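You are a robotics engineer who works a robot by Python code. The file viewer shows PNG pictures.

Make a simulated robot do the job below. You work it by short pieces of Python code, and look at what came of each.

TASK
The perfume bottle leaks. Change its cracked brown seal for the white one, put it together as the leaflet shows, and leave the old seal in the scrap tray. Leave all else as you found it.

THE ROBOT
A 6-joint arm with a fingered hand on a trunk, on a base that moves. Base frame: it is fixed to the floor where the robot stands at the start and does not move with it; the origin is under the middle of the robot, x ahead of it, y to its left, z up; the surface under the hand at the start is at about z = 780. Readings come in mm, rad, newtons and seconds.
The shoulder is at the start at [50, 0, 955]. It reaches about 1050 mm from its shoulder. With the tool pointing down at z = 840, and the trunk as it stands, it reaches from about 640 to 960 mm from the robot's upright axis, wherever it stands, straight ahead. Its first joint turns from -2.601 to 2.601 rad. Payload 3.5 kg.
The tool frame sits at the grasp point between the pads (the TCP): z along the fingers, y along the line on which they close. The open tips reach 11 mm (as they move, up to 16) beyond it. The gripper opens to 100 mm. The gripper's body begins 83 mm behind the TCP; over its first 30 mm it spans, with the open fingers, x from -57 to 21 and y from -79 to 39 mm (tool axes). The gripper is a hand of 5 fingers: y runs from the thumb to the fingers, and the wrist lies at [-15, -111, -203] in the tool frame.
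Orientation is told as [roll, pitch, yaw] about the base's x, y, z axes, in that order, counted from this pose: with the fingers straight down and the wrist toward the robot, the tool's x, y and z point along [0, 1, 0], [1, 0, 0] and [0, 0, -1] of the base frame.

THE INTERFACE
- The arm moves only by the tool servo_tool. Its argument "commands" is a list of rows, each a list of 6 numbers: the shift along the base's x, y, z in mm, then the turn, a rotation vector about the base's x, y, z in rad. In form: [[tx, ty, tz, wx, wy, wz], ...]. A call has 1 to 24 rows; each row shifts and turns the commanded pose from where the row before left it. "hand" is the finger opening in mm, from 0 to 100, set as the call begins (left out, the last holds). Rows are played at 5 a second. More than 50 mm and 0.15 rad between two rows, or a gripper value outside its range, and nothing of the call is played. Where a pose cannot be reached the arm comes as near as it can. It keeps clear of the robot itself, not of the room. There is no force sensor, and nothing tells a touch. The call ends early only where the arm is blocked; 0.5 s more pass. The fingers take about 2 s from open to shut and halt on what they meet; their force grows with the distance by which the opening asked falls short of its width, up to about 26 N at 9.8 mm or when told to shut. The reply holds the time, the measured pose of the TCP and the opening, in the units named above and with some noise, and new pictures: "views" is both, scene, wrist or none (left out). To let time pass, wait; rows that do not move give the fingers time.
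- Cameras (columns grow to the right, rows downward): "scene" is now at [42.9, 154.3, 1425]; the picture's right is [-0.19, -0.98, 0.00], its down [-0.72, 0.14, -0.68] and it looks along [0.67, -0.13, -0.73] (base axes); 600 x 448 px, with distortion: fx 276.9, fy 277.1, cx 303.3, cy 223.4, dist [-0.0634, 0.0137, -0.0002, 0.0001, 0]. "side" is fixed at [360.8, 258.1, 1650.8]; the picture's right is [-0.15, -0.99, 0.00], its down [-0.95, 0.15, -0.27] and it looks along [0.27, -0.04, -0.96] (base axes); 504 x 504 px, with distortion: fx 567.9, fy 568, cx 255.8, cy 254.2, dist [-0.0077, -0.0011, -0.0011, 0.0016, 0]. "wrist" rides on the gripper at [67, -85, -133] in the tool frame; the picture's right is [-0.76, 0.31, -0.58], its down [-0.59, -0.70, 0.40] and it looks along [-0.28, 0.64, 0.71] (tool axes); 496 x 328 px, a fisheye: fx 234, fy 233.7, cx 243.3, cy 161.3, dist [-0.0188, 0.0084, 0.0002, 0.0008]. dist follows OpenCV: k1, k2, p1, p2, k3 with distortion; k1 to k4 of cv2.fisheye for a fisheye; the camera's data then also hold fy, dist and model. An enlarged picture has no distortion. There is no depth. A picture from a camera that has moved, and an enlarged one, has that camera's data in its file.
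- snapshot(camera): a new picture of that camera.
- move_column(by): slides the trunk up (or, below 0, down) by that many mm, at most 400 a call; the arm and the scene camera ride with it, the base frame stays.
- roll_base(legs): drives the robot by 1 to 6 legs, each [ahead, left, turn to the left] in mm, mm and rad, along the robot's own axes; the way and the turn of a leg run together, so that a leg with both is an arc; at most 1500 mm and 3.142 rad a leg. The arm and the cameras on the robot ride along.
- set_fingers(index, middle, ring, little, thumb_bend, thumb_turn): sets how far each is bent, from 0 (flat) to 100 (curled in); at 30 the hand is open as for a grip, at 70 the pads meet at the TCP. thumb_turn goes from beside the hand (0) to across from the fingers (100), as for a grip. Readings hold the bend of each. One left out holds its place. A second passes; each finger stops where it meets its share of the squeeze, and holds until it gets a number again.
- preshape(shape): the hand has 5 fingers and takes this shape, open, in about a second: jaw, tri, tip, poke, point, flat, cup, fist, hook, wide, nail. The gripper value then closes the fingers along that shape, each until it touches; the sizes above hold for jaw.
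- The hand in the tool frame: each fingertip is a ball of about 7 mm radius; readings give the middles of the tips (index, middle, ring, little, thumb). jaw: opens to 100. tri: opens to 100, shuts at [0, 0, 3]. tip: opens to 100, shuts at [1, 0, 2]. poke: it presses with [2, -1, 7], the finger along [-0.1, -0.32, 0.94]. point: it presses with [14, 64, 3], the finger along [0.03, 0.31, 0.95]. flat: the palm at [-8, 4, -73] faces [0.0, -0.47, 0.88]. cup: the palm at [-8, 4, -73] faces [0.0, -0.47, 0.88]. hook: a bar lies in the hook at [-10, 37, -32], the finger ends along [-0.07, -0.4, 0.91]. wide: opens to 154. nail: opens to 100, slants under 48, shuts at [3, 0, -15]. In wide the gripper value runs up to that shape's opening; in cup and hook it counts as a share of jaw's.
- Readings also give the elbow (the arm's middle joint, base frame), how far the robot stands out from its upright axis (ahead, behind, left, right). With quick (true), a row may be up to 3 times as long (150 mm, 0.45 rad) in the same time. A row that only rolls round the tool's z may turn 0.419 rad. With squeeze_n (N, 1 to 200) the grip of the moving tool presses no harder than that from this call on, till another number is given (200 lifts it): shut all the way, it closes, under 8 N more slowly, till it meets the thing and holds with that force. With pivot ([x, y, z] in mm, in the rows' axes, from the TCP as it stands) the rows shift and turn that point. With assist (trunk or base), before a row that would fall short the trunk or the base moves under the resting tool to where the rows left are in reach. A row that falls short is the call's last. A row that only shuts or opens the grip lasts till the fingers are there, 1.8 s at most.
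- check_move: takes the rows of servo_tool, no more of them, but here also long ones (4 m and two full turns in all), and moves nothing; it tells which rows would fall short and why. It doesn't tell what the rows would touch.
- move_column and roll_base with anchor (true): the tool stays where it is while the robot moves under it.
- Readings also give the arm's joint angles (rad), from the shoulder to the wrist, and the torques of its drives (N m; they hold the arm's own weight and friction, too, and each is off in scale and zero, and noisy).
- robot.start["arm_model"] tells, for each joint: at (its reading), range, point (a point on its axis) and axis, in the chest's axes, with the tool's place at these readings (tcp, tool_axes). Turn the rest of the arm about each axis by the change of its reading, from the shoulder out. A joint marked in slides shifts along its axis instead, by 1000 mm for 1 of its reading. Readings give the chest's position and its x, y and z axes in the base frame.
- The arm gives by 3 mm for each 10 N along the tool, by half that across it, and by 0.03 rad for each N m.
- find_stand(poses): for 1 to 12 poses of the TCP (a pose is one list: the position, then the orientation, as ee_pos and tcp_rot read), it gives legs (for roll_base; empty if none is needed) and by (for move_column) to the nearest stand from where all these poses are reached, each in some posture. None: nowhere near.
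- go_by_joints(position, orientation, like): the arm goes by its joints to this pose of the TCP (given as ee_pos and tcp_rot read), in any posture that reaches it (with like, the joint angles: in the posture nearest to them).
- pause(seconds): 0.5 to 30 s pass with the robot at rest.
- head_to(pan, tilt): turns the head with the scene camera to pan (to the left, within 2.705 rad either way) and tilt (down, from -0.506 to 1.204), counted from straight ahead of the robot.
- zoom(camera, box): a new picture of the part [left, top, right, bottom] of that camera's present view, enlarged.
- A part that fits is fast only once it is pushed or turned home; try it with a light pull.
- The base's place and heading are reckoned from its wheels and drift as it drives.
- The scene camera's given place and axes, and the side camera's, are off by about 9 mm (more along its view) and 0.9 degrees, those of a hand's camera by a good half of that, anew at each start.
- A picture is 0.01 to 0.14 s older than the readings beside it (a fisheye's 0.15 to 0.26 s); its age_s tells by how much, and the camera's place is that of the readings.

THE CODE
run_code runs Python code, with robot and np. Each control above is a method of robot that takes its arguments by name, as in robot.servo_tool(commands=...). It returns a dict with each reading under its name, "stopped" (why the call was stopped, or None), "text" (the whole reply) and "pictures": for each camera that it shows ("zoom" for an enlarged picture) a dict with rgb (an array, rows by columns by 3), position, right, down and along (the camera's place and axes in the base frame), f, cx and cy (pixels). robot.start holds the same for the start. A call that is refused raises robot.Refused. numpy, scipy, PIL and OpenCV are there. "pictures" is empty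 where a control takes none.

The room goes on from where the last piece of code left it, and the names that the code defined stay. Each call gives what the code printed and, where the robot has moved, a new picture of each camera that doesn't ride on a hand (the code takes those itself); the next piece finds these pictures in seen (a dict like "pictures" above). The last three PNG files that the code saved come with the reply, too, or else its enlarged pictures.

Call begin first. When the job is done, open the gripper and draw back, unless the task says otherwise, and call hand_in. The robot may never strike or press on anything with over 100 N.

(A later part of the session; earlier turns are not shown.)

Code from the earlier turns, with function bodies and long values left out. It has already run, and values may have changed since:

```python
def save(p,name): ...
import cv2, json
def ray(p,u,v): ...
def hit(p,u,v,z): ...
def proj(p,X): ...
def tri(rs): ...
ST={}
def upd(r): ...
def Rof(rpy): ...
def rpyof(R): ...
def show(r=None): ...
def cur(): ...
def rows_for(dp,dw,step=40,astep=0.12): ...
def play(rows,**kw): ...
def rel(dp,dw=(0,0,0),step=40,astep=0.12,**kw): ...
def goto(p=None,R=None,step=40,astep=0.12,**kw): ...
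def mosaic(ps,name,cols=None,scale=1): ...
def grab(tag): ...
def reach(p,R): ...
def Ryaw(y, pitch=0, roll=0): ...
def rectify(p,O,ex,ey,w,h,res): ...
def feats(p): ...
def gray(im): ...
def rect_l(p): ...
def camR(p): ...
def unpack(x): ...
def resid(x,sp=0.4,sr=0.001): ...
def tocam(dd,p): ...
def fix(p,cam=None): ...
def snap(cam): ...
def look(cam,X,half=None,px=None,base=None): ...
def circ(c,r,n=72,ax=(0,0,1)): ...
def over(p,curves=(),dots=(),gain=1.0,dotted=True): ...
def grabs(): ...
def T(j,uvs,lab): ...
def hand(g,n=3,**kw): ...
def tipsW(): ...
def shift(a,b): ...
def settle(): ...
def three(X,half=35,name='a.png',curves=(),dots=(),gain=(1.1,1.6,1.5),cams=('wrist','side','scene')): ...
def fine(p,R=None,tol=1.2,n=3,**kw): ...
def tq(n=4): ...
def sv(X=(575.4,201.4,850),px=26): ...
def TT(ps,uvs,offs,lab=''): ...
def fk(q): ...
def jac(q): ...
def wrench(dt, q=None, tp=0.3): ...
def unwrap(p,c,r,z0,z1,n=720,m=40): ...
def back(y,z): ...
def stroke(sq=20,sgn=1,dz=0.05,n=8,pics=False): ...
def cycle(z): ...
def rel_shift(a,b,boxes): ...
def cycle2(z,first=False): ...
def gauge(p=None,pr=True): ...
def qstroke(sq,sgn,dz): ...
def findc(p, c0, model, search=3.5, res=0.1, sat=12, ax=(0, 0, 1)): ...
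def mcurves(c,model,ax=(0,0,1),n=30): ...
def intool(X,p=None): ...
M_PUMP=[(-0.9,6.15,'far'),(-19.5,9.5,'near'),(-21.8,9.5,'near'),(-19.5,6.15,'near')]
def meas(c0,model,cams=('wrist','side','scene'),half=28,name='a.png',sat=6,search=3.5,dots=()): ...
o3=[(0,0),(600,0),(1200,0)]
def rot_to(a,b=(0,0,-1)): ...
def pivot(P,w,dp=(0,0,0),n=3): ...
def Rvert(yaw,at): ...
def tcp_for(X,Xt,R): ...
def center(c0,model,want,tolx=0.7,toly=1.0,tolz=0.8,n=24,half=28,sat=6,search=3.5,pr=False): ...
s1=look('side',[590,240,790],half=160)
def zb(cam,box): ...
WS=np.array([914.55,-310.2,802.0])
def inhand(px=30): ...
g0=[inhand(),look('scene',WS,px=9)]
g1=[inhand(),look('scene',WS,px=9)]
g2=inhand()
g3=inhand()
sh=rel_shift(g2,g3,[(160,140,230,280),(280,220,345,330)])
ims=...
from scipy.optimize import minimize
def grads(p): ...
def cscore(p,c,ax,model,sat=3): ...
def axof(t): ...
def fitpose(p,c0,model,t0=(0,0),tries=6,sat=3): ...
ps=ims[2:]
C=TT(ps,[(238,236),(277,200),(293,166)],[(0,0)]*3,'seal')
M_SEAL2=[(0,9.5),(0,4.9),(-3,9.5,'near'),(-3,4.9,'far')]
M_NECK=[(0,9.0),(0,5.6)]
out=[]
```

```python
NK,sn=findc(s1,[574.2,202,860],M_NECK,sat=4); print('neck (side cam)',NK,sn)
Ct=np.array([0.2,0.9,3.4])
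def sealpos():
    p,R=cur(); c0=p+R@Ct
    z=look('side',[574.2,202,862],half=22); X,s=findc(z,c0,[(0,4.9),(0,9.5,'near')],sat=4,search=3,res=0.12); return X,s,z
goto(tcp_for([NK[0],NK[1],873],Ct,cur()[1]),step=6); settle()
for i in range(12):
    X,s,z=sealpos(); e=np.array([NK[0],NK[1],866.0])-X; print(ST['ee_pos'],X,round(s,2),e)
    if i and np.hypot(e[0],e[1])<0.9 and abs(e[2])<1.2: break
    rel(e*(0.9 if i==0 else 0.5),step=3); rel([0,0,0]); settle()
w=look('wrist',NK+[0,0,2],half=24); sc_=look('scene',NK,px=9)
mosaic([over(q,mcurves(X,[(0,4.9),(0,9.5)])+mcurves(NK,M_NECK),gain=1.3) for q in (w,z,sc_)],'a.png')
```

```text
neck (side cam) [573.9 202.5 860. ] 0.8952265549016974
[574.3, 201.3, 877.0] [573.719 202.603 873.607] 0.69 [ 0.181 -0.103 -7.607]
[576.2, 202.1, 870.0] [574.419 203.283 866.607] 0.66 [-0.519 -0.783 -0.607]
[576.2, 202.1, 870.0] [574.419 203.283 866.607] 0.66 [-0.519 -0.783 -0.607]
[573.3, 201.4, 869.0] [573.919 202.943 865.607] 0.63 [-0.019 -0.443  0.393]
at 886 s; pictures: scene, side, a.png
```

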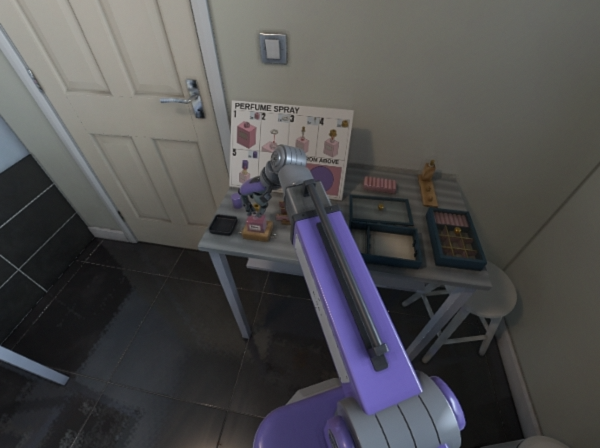

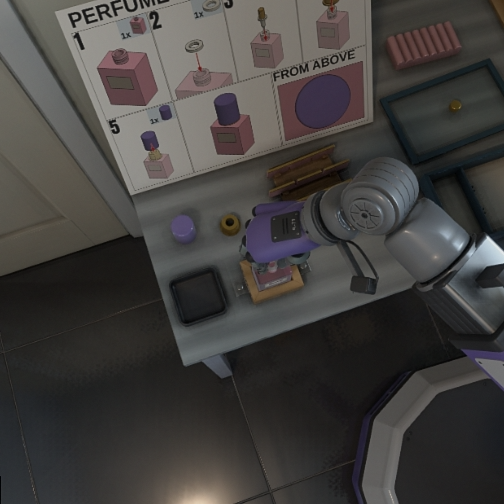

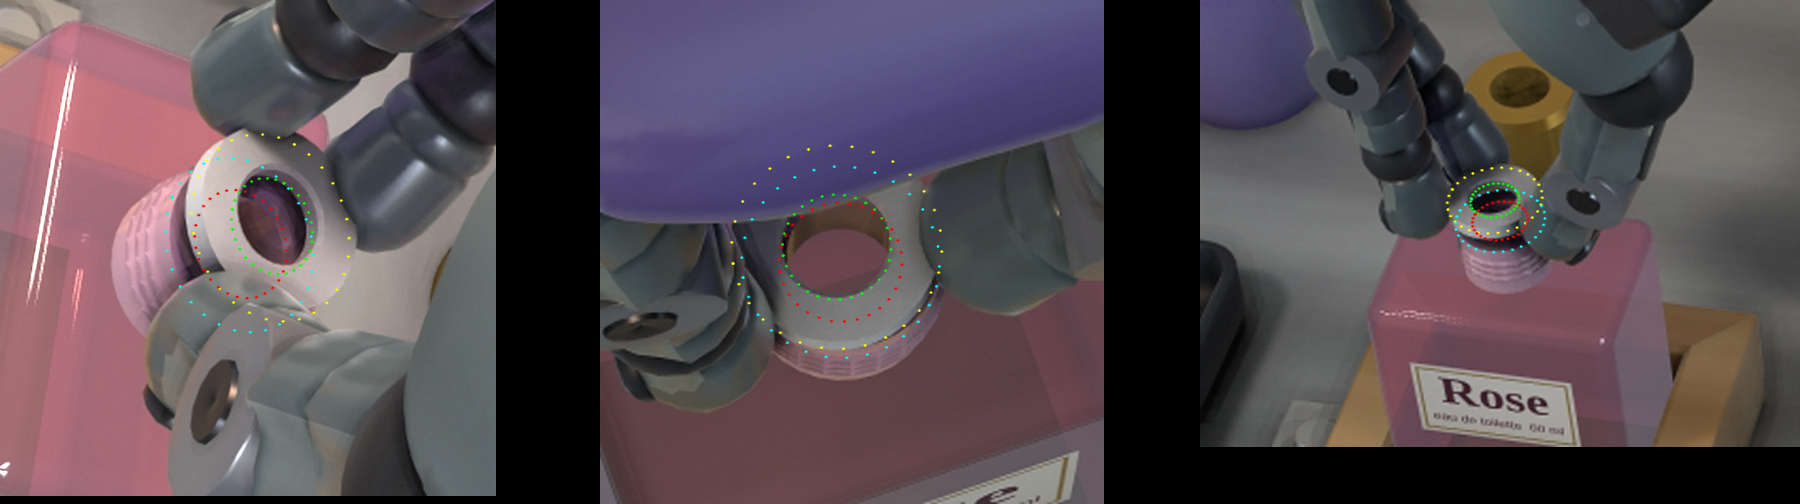

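```python
t1=tq(2)
rel([0,-0.3,-2.3],step=1.2); t=tq(2); X,s,z=sealpos(); print(ST['ee_pos'],X,round(s,2),NK-X,wrench(t-t1)[:3],ST['finger_gap'])
w=look('wrist',NK+[0,0,2],half=24); sc_=look('scene',NK,px=9)
mosaic([over(q,gain=1.3) for q in (w,z,sc_)]+[over(q,mcurves(NK+[0,0,3],[(0,4.9),(0,9.5)]),gain=1.3) for q in (w,z,sc_)],'a.png',cols=3)
```

```text
[574.1, 201.5, 868.0] [574.119 202.923 864.607] 0.64 [-0.219 -0.423 -4.607] [0.266 0.287 0.555] 12.1
at 888 s; pictures: scene, side, a.png
```

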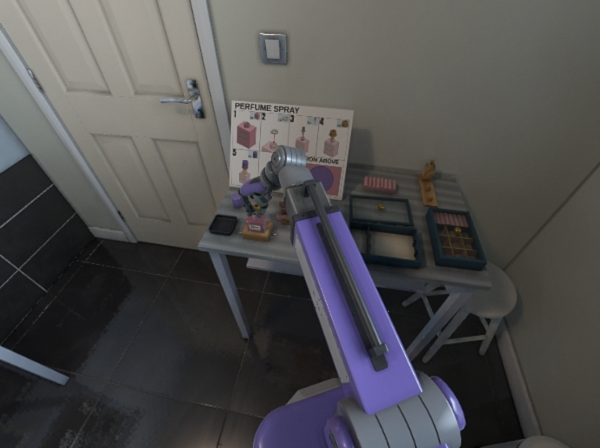

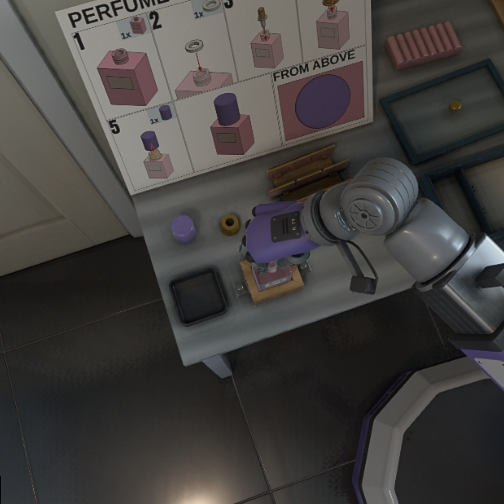

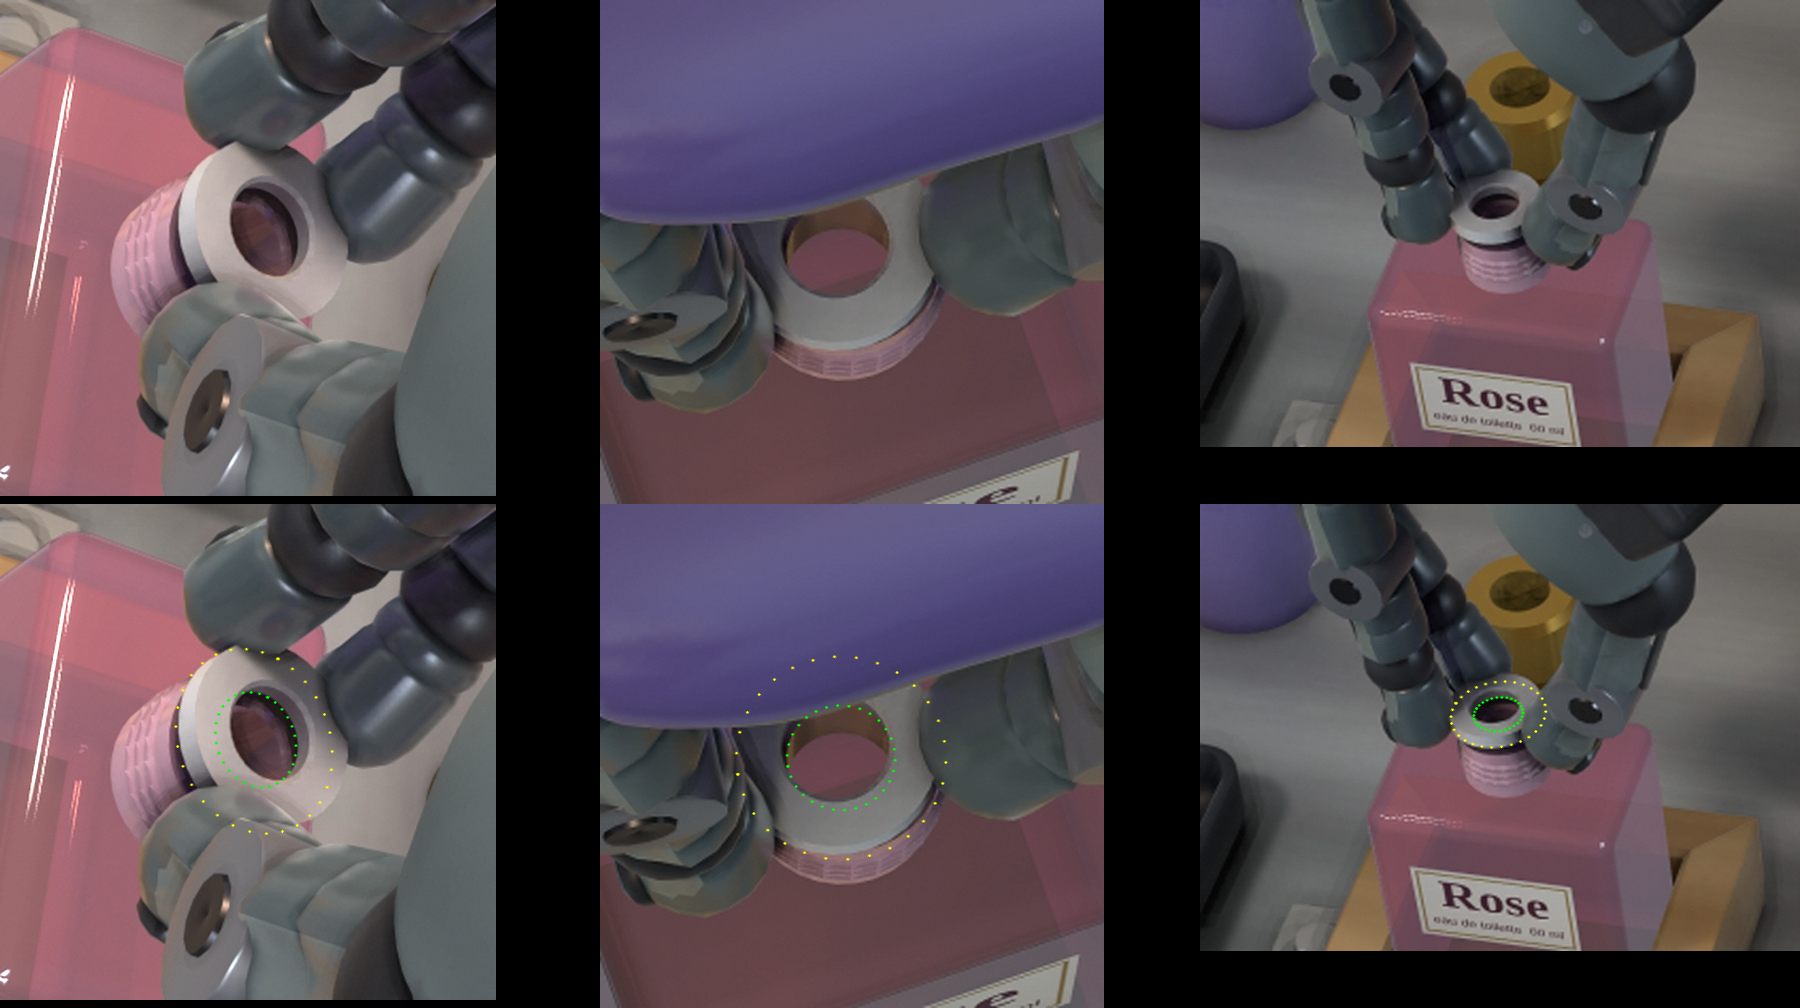

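```python
rel([-0.2,-0.3,-1.4],step=1.5); t=tq(2); X,s,z=sealpos(); e=NK-X; print(ST['ee_pos'],X,round(s,2),e,wrench(t-t1)[:3],ST['finger_gap'])
a=[look('wrist',NK+[0,0,2],half=24),z,look('scene',NK,px=9)]
if np.hypot(e[0],e[1])<1.1:
    hand(28,8); settle(); print('released',ST['finger_gap'])
b=[look('wrist',NK+[0,0,2],half=24),look('side',[574.2,202,862],half=22),look('scene',NK,px=9)]
print(findc(b[1],NK+[0,0,3],[(0,4.9),(0,9.5,'near')],sat=4))
mosaic([over(q,gain=1.3) for q in a]+[over(q,mcurves(NK+[0,0,3],[(0,4.9),(0,9.5)]),gain=1.3) for q in b],'a.png',cols=3)
```

```text
[573.4, 201.1, 865.8] [574.139 202.403 862.407] 0.6 [-0.239  0.097 -2.407] [0.121 0.052 0.476] 12.1
released 26.9
(array([573.8, 202.6, 863. ]), 0.7756170964958885)
at 893 s; pictures: scene, side, a.png
```

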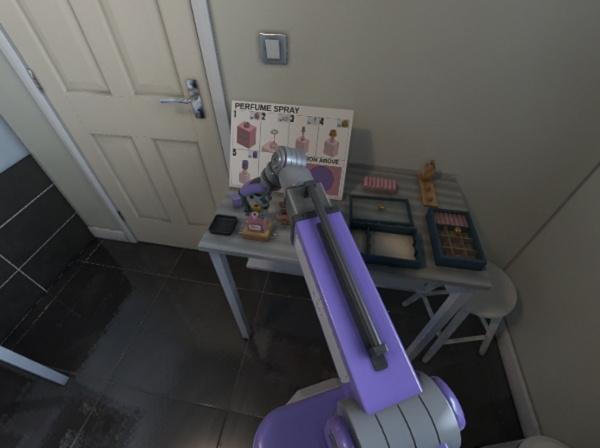

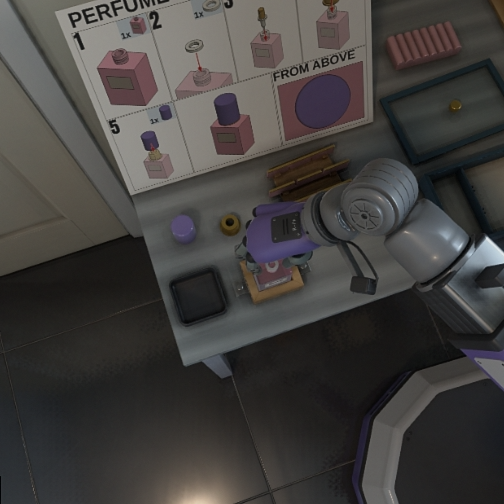

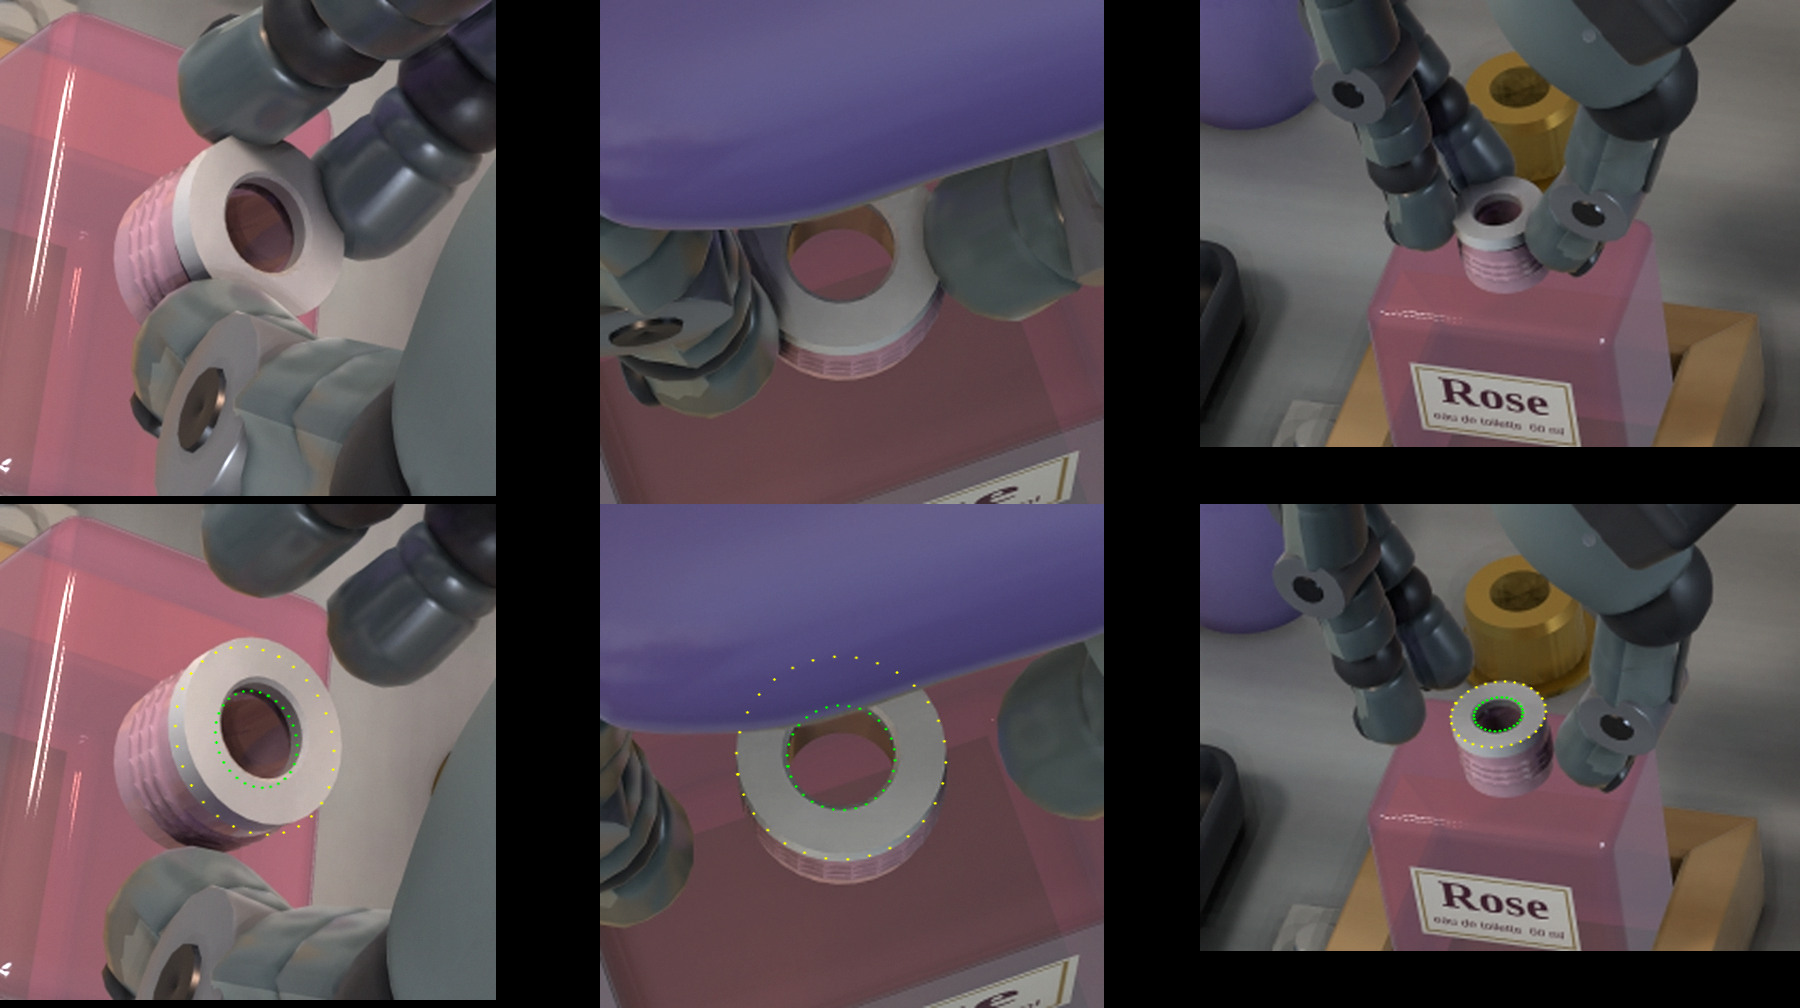

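```python
hand(36,4); rel([0,0,25],step=6); rel([0,0,60],step=20)
goto([760,-140,970],Ryaw(0.6)); upd(robot.preshape(shape='tip')); hand(25,9)
PS=np.array([1040.9,-290.5,871.4]); Rq=Ryaw(0.35)
goto([1015,-292,925],Rq,step=30); goto([1041,-290,905],Rq,step=10); settle()
o=meas(PS,M_PUMP,cams=('wrist','scene'),half=28,name='b.png',sat=4)
PS[:2]=o[0][:2]
want=np.array([0.1,-2.3,-6.5])
goto(PS-Rq@want+[0,0,18],Rq,step=8); rel([0,0,-18],step=5); settle(); show()
ok=center(PS,M_PUMP,want,sat=4,tolx=0.6,toly=0.8,tolz=1.0)
o=meas(PS,M_PUMP,cams=('wrist','scene'),half=28,sat=4,dots=list(tipsW()[[0,4]]))
```

```text
wrist [1041.8 -290.1  871.4] 0.78 tool [-1.699  2.19  36.792]
scene [1042.8 -291.9  871.4] 0.77 tool [-3.732  2.517 36.79 ]
t 912.5 pos [1044.5, -291.3, 864.8] rot [0.0, 0.004, 0.348] gap 23.3 stopped None
  q [0.78, 1.716, 0.0, 0.316, 0.312, -1.148, -0.534] tq [0.52, 32.41, 0.82, 3.66, 0.62, 0.9, 0.12] trunk [-450.0, 260.0]
  2 [1044.2, -289.7, 865.0] [1042.2 -290.9  871.4] 0.58 err [-0.546 -0.015  0.109]
wrist [1042.5 -291.2  871.4] 0.58 tool [-0.83  -2.135 -6.392]
scene [1043.2 -292.3  871.4] 0.44 tool [-2.103 -1.852 -6.393]
at 915 s; pictures: scene, side, b.png, a.png
```

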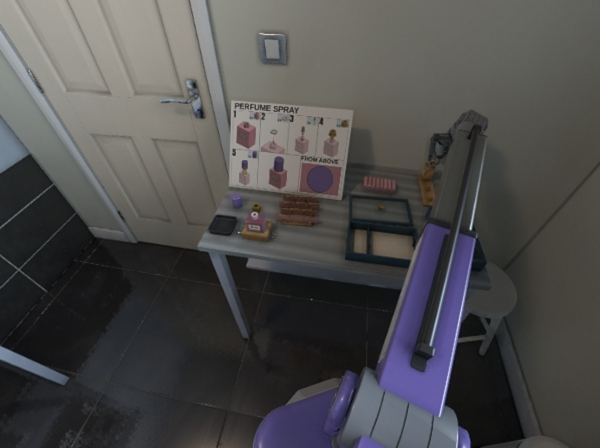

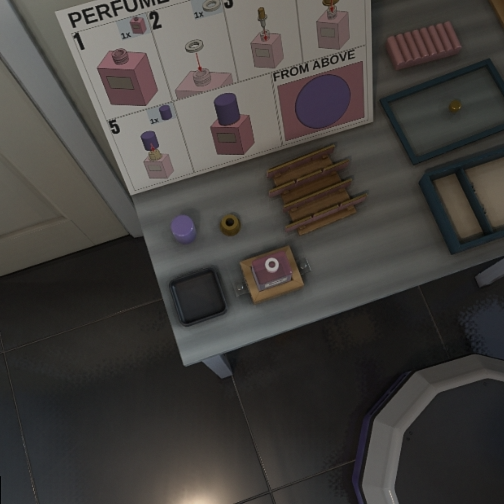

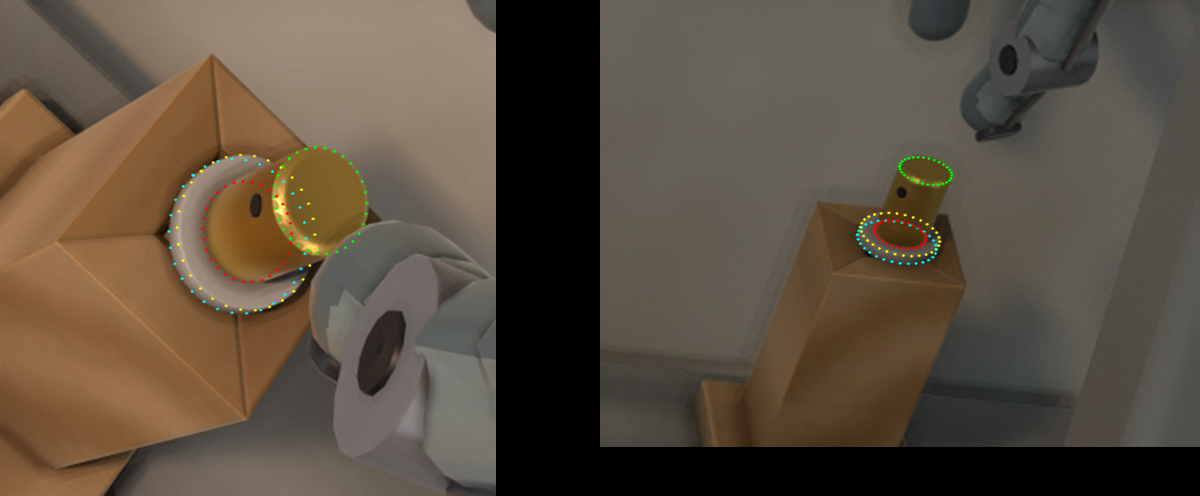

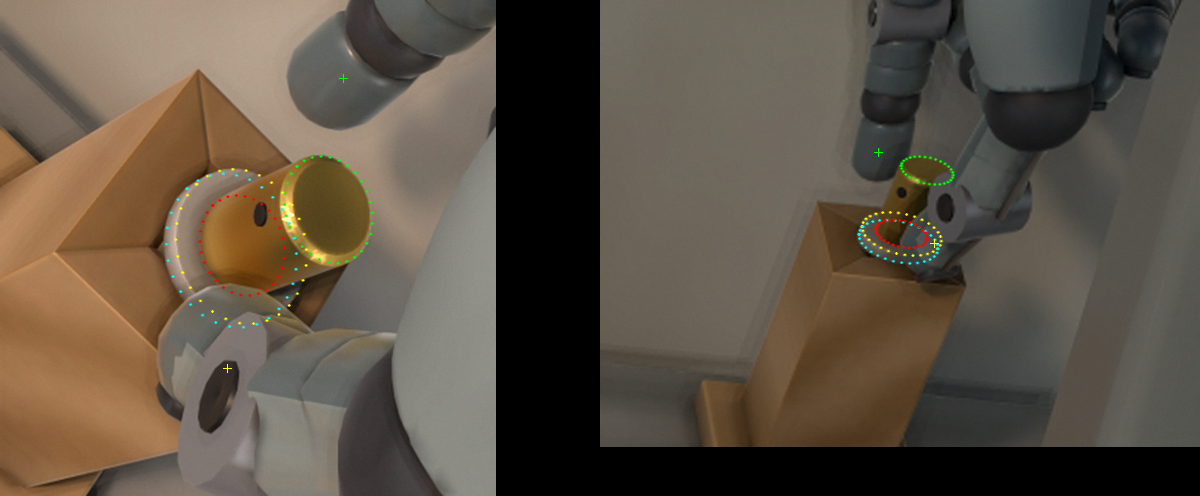

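```python
want=np.array([0.3,-2.3,-6.5])
if center(PS,M_PUMP,want,sat=4,tolx=0.4,toly=0.8,tolz=0.9,n=30):
    hand(0,12,squeeze_n=4); settle(); show(); print(ST['fingertips'])
    a=[look('wrist',PS+[0,0,-12],half=30),look('scene',PS+[0,0,-12],half=40)]
    rel([0,0,8],step=2); settle(); g2=inhand(34); upd(robot.pause(seconds=5)); g3=inhand(34); print(ST['finger_gap'],rel_shift(g2,g3,[(260,130,380,250)]))
    b=[look('wrist',PS+[0,0,-12],half=30),look('scene',PS+[0,0,-12],half=40)]
    mosaic([over(q,gain=g) for q,g in zip(a+b,(1.4,2)*2)],'a.png',cols=2)
```

```text
4 [1045.2, -290.5, 865.1] [1043.1  -291.35  871.4 ] 0.61 err [-0.383  0.011  0.209]
t 924.4 pos [1045.0, -290.6, 865.2] rot [0.0, 0.004, 0.348] gap 10.2 stopped None
  q [0.78, 1.716, 0.0, 0.314, 0.312, -1.15, -0.534] tq [0.58, 32.04, 0.82, 4.06, 0.62, 1.01, 0.13] trunk [-450.0, 260.0]
[[0.7, 14.1, 3.2], [-9.1, -14.2, -43.3], [-22.9, -18.9, -50.1], [-31.9, -17.0, -58.0], [0.7, -9.7, 2.9]]
18.5 [(np.float64(5.34), np.float64(-11.42), 0.98)]
at 931 s; pictures: scene, side, a.png
```

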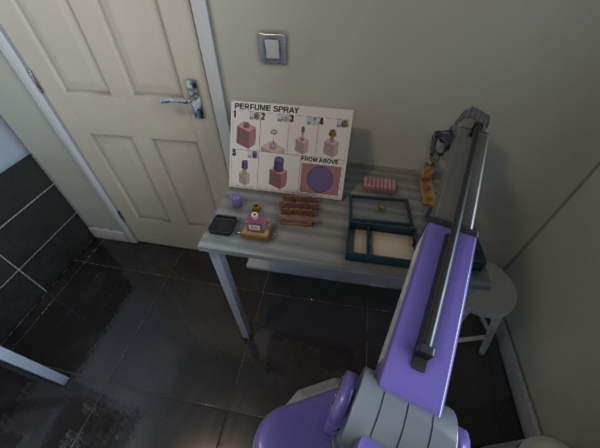

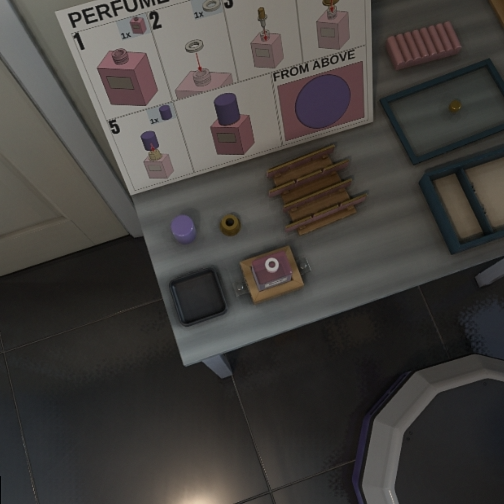

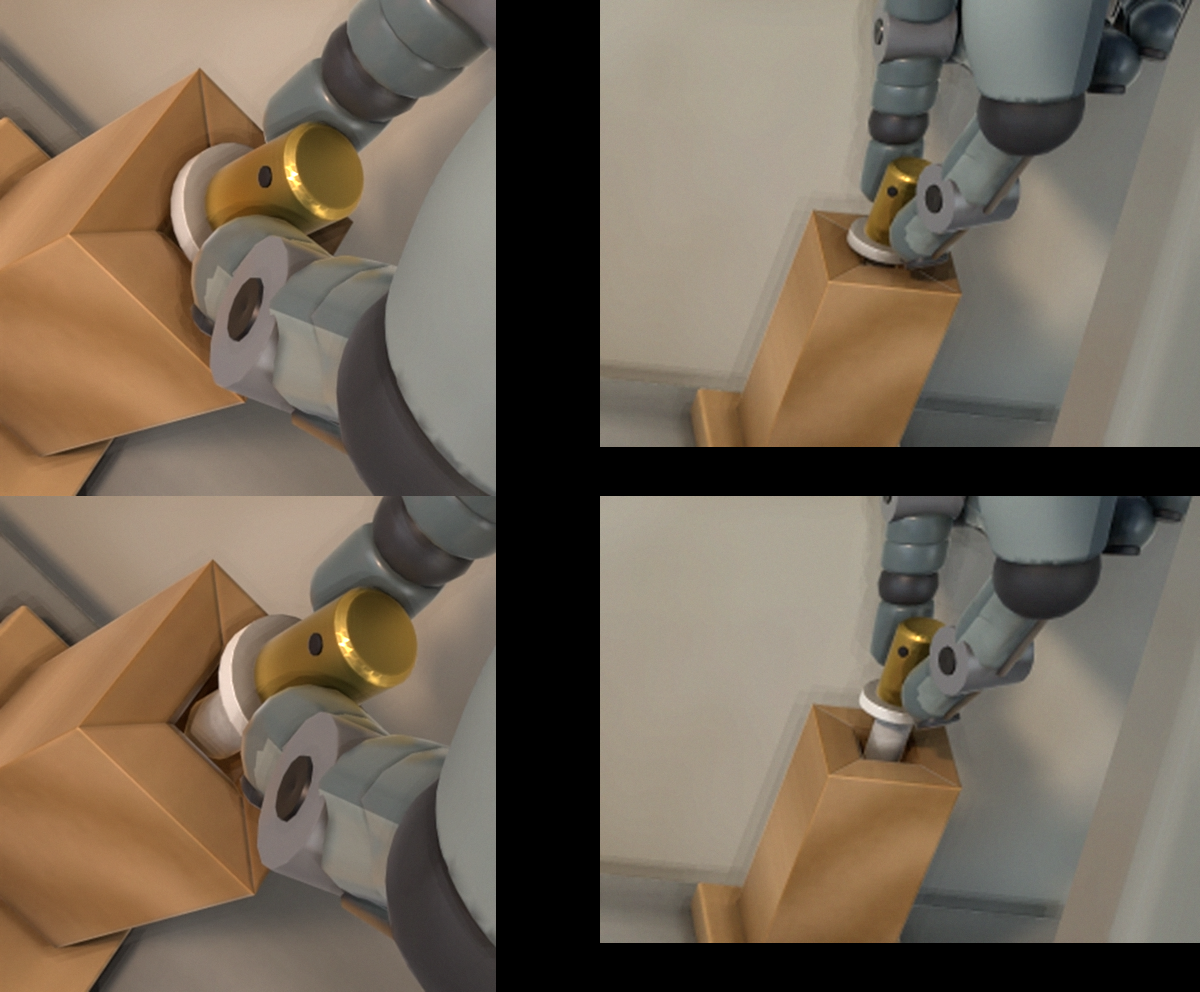

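```python
print(g2['cx'],g2['cy'],g3['cx'],g3['cy'],ST['fingertips'],ST['bend'])
p,R=cur(); u,v=proj(snap('wrist'),p)[0]; BOX=[int(u)-40,int(v)-30,int(u)+30,int(v)+40]
G=[zb('wrist',BOX)]
for i in range(3):
    upd(robot.pause(seconds=4)); G.append(zb('wrist',BOX)); print(ST['finger_gap'],ST['fingertips'][0],ST['fingertips'][4],rel_shift(G[0],G[-1],[(280,110,390,230)]))
mosaic([over(q,gain=1.4) for q in (g2,g3,G[0],G[-1])],'a.png',cols=2)
```

```text
308.3 -100.6 308.3 -100.6 [[0.7, 14.1, 3.2], [-8.2, -15.0, -44.0], [-22.9, -18.9, -50.1], [-31.9, -17.0, -58.0], [0.9, -9.3, 2.2]] [65.0, 98.0, 99.0, 100.0, 67.0, 100.0]
19.2 [0.6, 14.1, 3.3] [2.1, -9.0, 1.8] [(np.float64(-0.06), np.float64(-1.74), 0.99)]
19.7 [0.9, 13.9, 2.9] [0.6, -10.1, 1.6] [(np.float64(0.49), np.float64(0.98), 0.99)]
19.7 [0.9, 13.9, 2.9] [0.6, -10.1, 1.6] [(np.float64(0.5), np.float64(1.3), 0.99)]
at 943 s; pictures: scene, side, a.png
```

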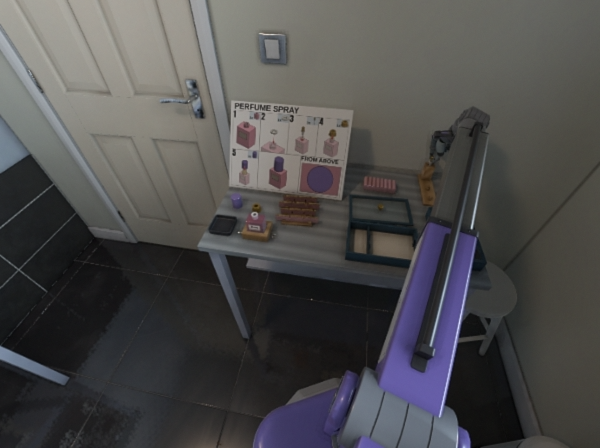

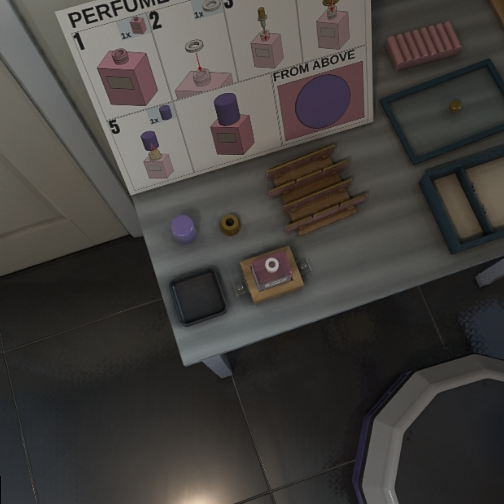

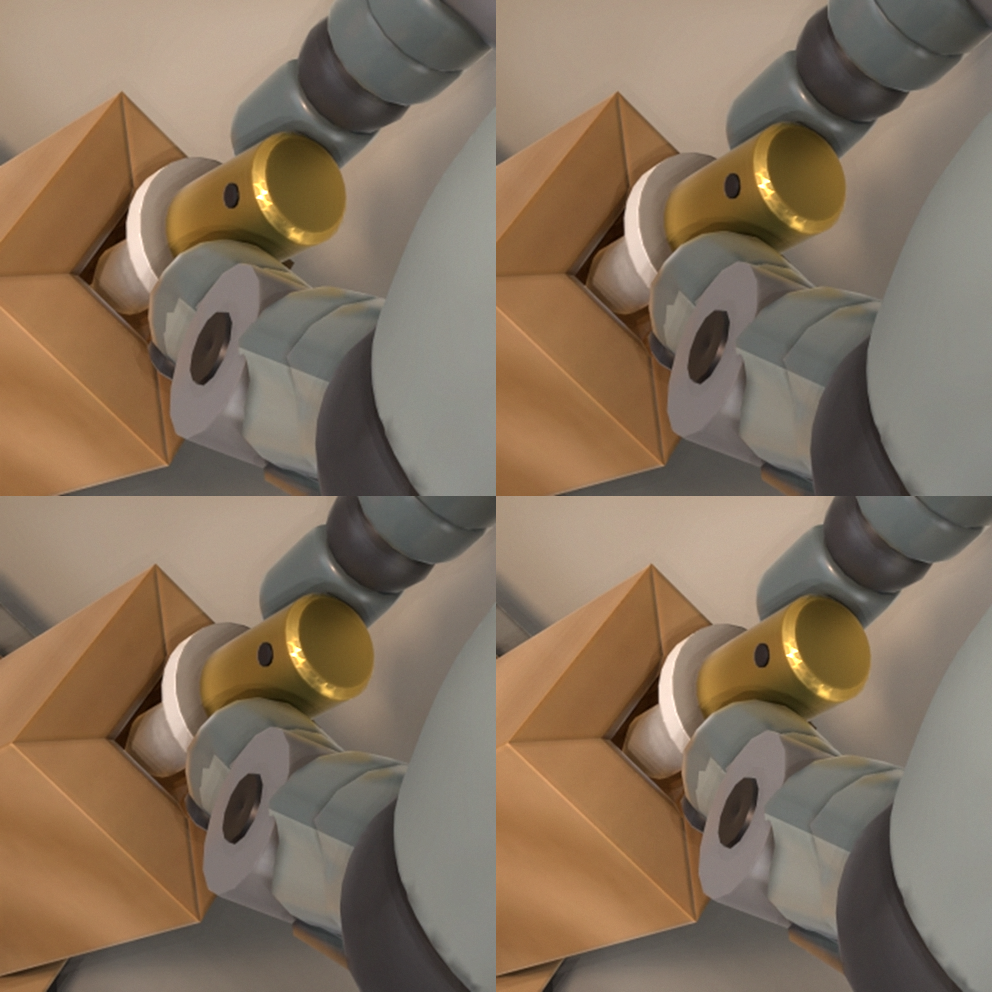

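```python
rel([0,0,25],step=3); settle(); G1=zb('wrist',BOX); print(ST['finger_gap'],rel_shift(G[-1],G1,[(280,110,390,230)]))
rel([0,0,40],step=4); settle(); G2=zb('wrist',BOX); print(ST['finger_gap'],rel_shift(G[-1],G2,[(280,110,390,230)]))
p,R=cur()
ps=[look('wrist',p+[0,0,-35],half=50),look('scene',p+[0,0,-40],half=65)]
mosaic([over(q,gain=g) for q,g in zip(ps,(1.4,2))],'a.png',cols=2)
```

```text
19.2 [(np.float64(-3.39), np.float64(2.15), 0.97)]
19.2 [(np.float64(-3.53), np.float64(1.87), 0.95)]
at 949 s; pictures: scene, side, a.png
```

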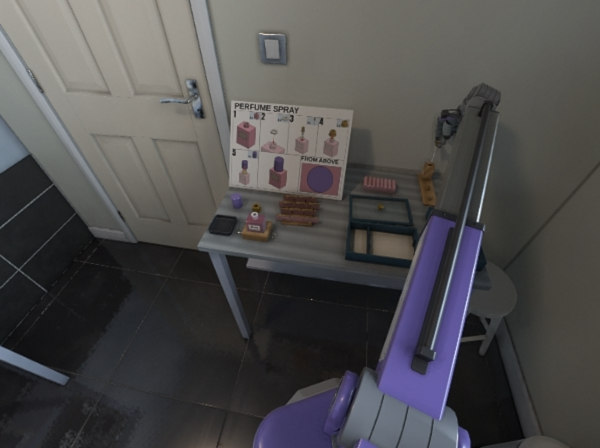

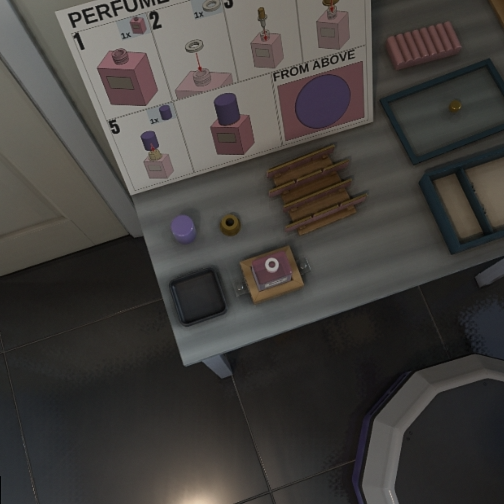

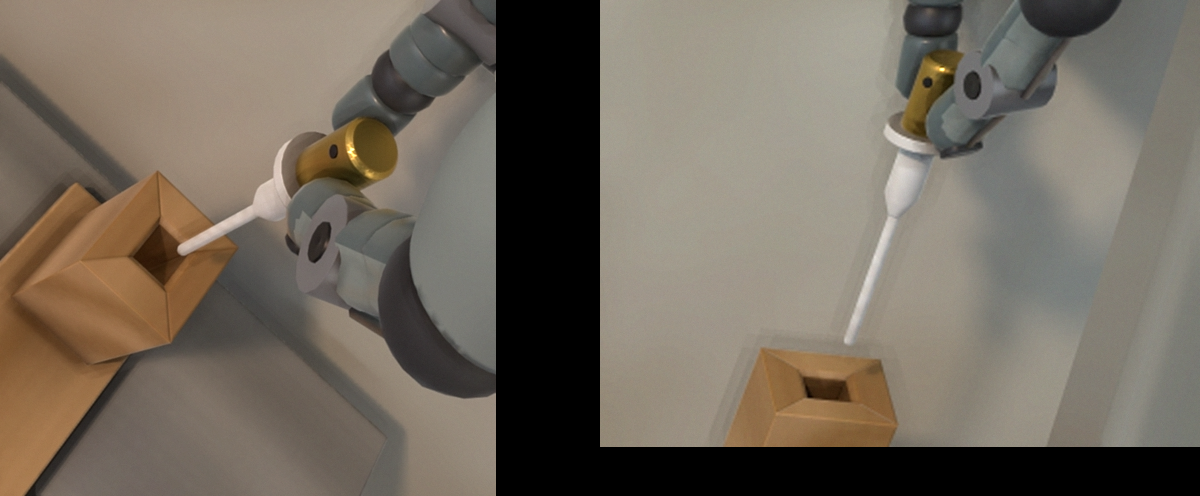

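```python
rel([-10,0,25],step=10)
goto([760,-140,965],Ryaw(0.7),step=22,astep=0.07); print(ST['finger_gap'])
goto([574,203,965],Ryaw(1.32),step=22,astep=0.07); settle(); show()
G3=zb('wrist',BOX); print(rel_shift(G2,G3,[(280,110,390,230)]))
p,R=cur()
ps=[look('wrist',p+[0,0,-35],half=45),look('side',p+[0,0,-35],half=30),look('scene',p+[0,0,-40],half=55)]
mosaic([over(q,gain=1.3) for q in ps],'a.png',cols=3)
```

```text
19.3
t 958.5 pos [574.1, 201.9, 965.1] rot [-0.001, -0.002, 1.322] gap 19.3 stopped None
  q [-0.045, 1.965, 0.0, 0.073, 0.368, -1.428, -0.586] tq [0.66, 21.42, 0.81, 10.14, 0.7, 0.89, 0.11] trunk [-450.0, 260.0]
[(np.float64(3.8), np.float64(-4.64), 0.83)]
at 959 s; pictures: scene, side, a.png
```

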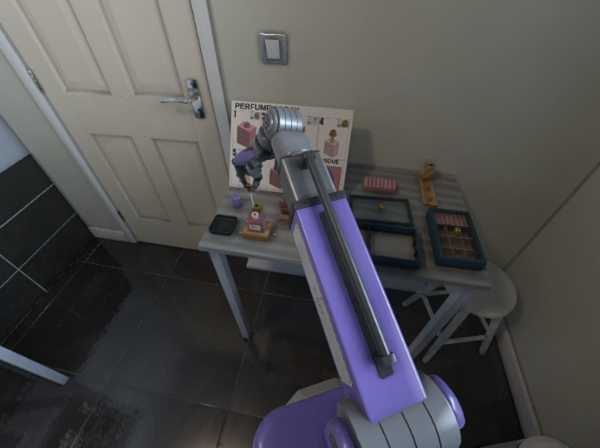

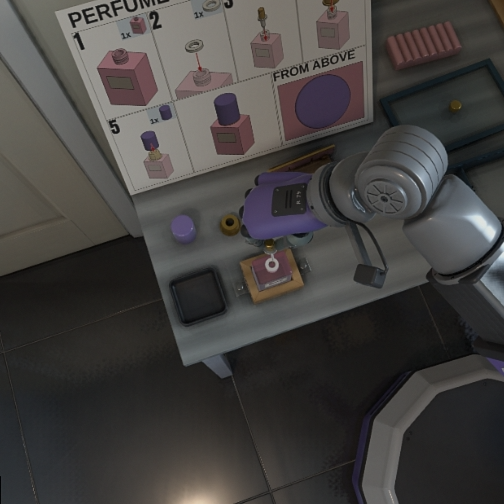

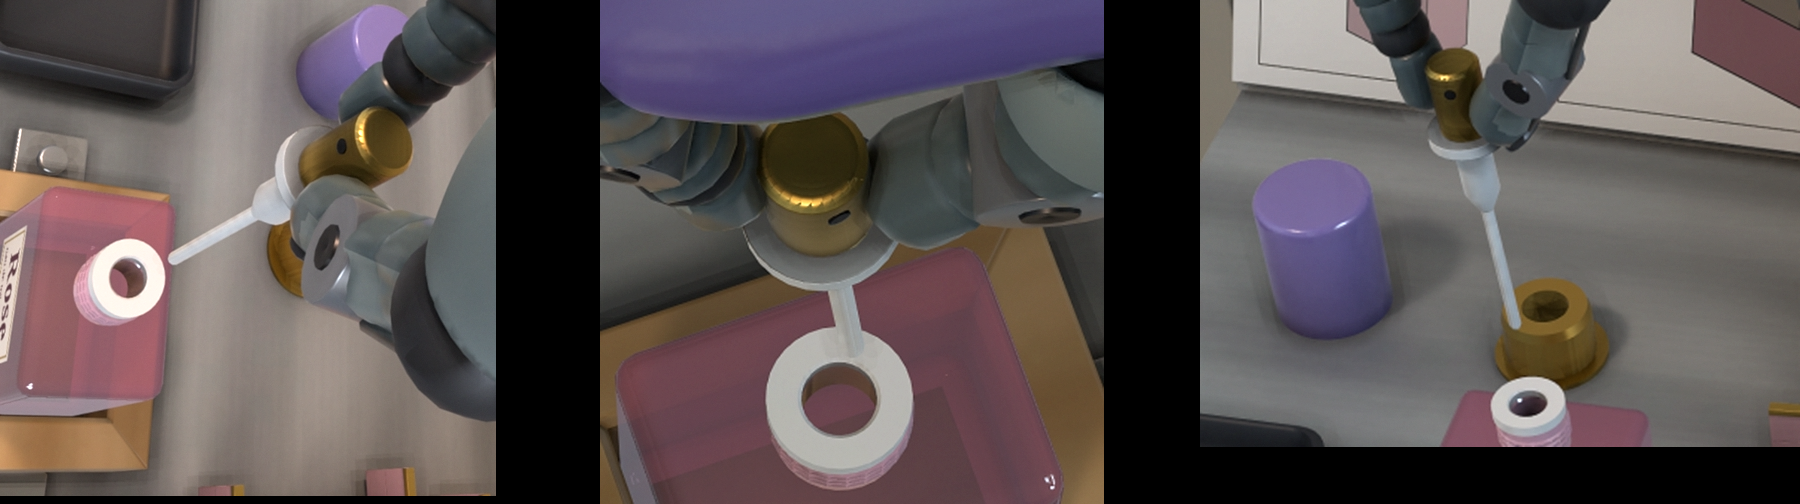

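```python
H=TT(ps,[(383,141),(815,159),(1453,64)],o3,'head'); E=TT(ps,[(175,259),(853,347),(1515,324)],o3,'end'); SC=TT(ps,[(128,277),(839,398),(1528,401)],o3,'seal'); NZ=TT(ps,[(341,146),(839,218),(1450,95)],o3,'nozzle')
Ht,Et=intool(H),intool(E); at=(Et-Ht)/np.linalg.norm(Et-Ht); print(Ht,Et,at,np.linalg.norm(E-H))
v=NZ-H; a=(E-H)/np.linalg.norm(E-H); v-=a*(v@a); nd=np.arctan2(v[1],v[0]); print('nozzle dir',nd)
yaw=1.322+np.clip((-2.967-nd+np.pi)%(2*np.pi)-np.pi,-0.2,0.2); print(yaw)
Rv=Rvert(yaw,at); SC=np.array([573.9,202.5,863.])
goto(tcp_for(SC+[0,0,8],Et,Rv),Rv,step=5,astep=0.03); settle(); show()
p,R=cur()
ps=[look('wrist',p+[0,0,-35],half=45),look('side',p+[0,0,-35],half=30),look('scene',p+[0,0,-40],half=55)]
mosaic([over(q,[np.linspace(SC,SC+[0,0,88],12)],gain=1.3) for q in ps],'a.png',cols=3)
```

```text
head [573.983 207.3   971.899] [0.49, 0.48, 0.06]
end [572.977 201.613 891.944] [0.27, 0.29, 0.24]
seal [573.807 202.555 863.541] [0.46, 0.31, 0.2]
nozzle [567.963 205.518 967.821] [0.31, 0.41, 0.13]
[ 1.436  5.218 -6.79 ] [ 1.091 -0.701 73.153] [-0.004 -0.074  0.997] 80.16295263381127
nozzle dir -2.898593340275636
1.253593340275636
t 960.4 pos [574.2, 199.5, 942.0] rot [0.003, -0.072, 1.254] gap 19.3 stopped None
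  q [-0.037, 1.925, 0.0, 0.045, 0.386, -1.312, -0.557] tq [0.56, 20.83, 0.83, 9.26, 0.71, 0.93, 0.12] trunk [-450.0, 260.0]
at 960 s; pictures: scene, side, a.png
```

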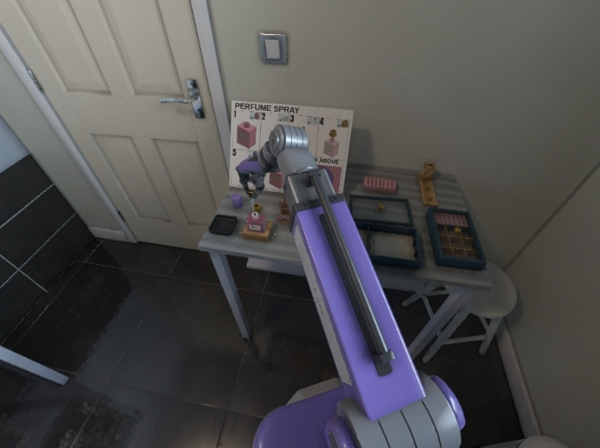

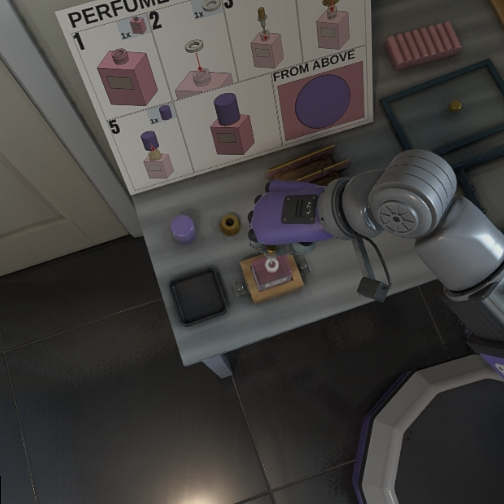

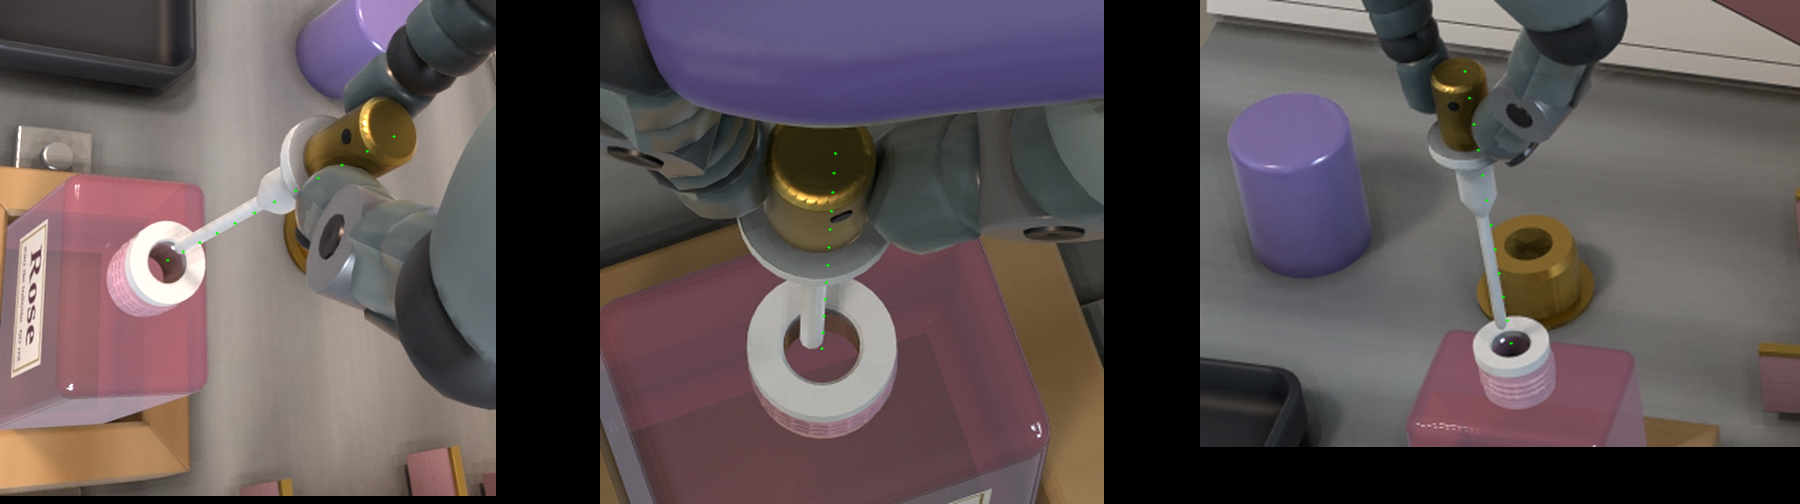

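```python
rel([0,-1.4,0]); rel([0,0,-36],step=3); settle(); show()
def pumppos():
    p,R=cur(); c0=p+R@Ht
    z=look('side',c0+[0,0,-22],half=26); X,s=findc(z,c0,[(-0.9,6.15,'near'),(-19.5,9.5,'near'),(-21.8,9.5,'near'),(-19.5,6.15,'near')],sat=4,search=3.5,res=0.12); return X,s,z
for i in range(12):
    X,s,z=pumppos(); e=SC-X; e[2]=0; print(ST['ee_pos'],X,round(s,2),e)
    if np.hypot(e[0],e[1])<0.6: break
    rel(e*(0.8 if i==0 else 0.5)); rel([0,0,0]); settle()
ps=[look('wrist',SC+[0,0,15],half=35),z,look('scene',SC+[0,0,15],half=40)]
mosaic([over(q,[np.linspace(SC,SC+[0,0,55],12)]+mcurves(X,M_PUMP[:2]),gain=1.3) for q in ps],'a.png',cols=3)
```

```text
t 964.3 pos [574.7, 199.7, 904.9] rot [0.003, -0.072, 1.254] gap 19.3 stopped None
  q [-0.033, 1.859, 0.0, 0.033, 0.394, -1.253, -0.586] tq [0.55, 20.66, 0.8, 7.57, 0.72, 0.93, 0.12] trunk [-450.0, 260.0]
[574.7, 199.7, 904.9] [574.924 202.442 912.052] 0.5 [-1.024  0.058  0.   ]
[574.7, 199.7, 904.9] [574.804 203.042 912.052] 0.55 [-0.904 -0.542  0.   ]
[572.5, 198.9, 905.2] [574.164 202.602 912.352] 0.55 [-0.264 -0.102  0.   ]
at 967 s; pictures: scene, side, a.png
```

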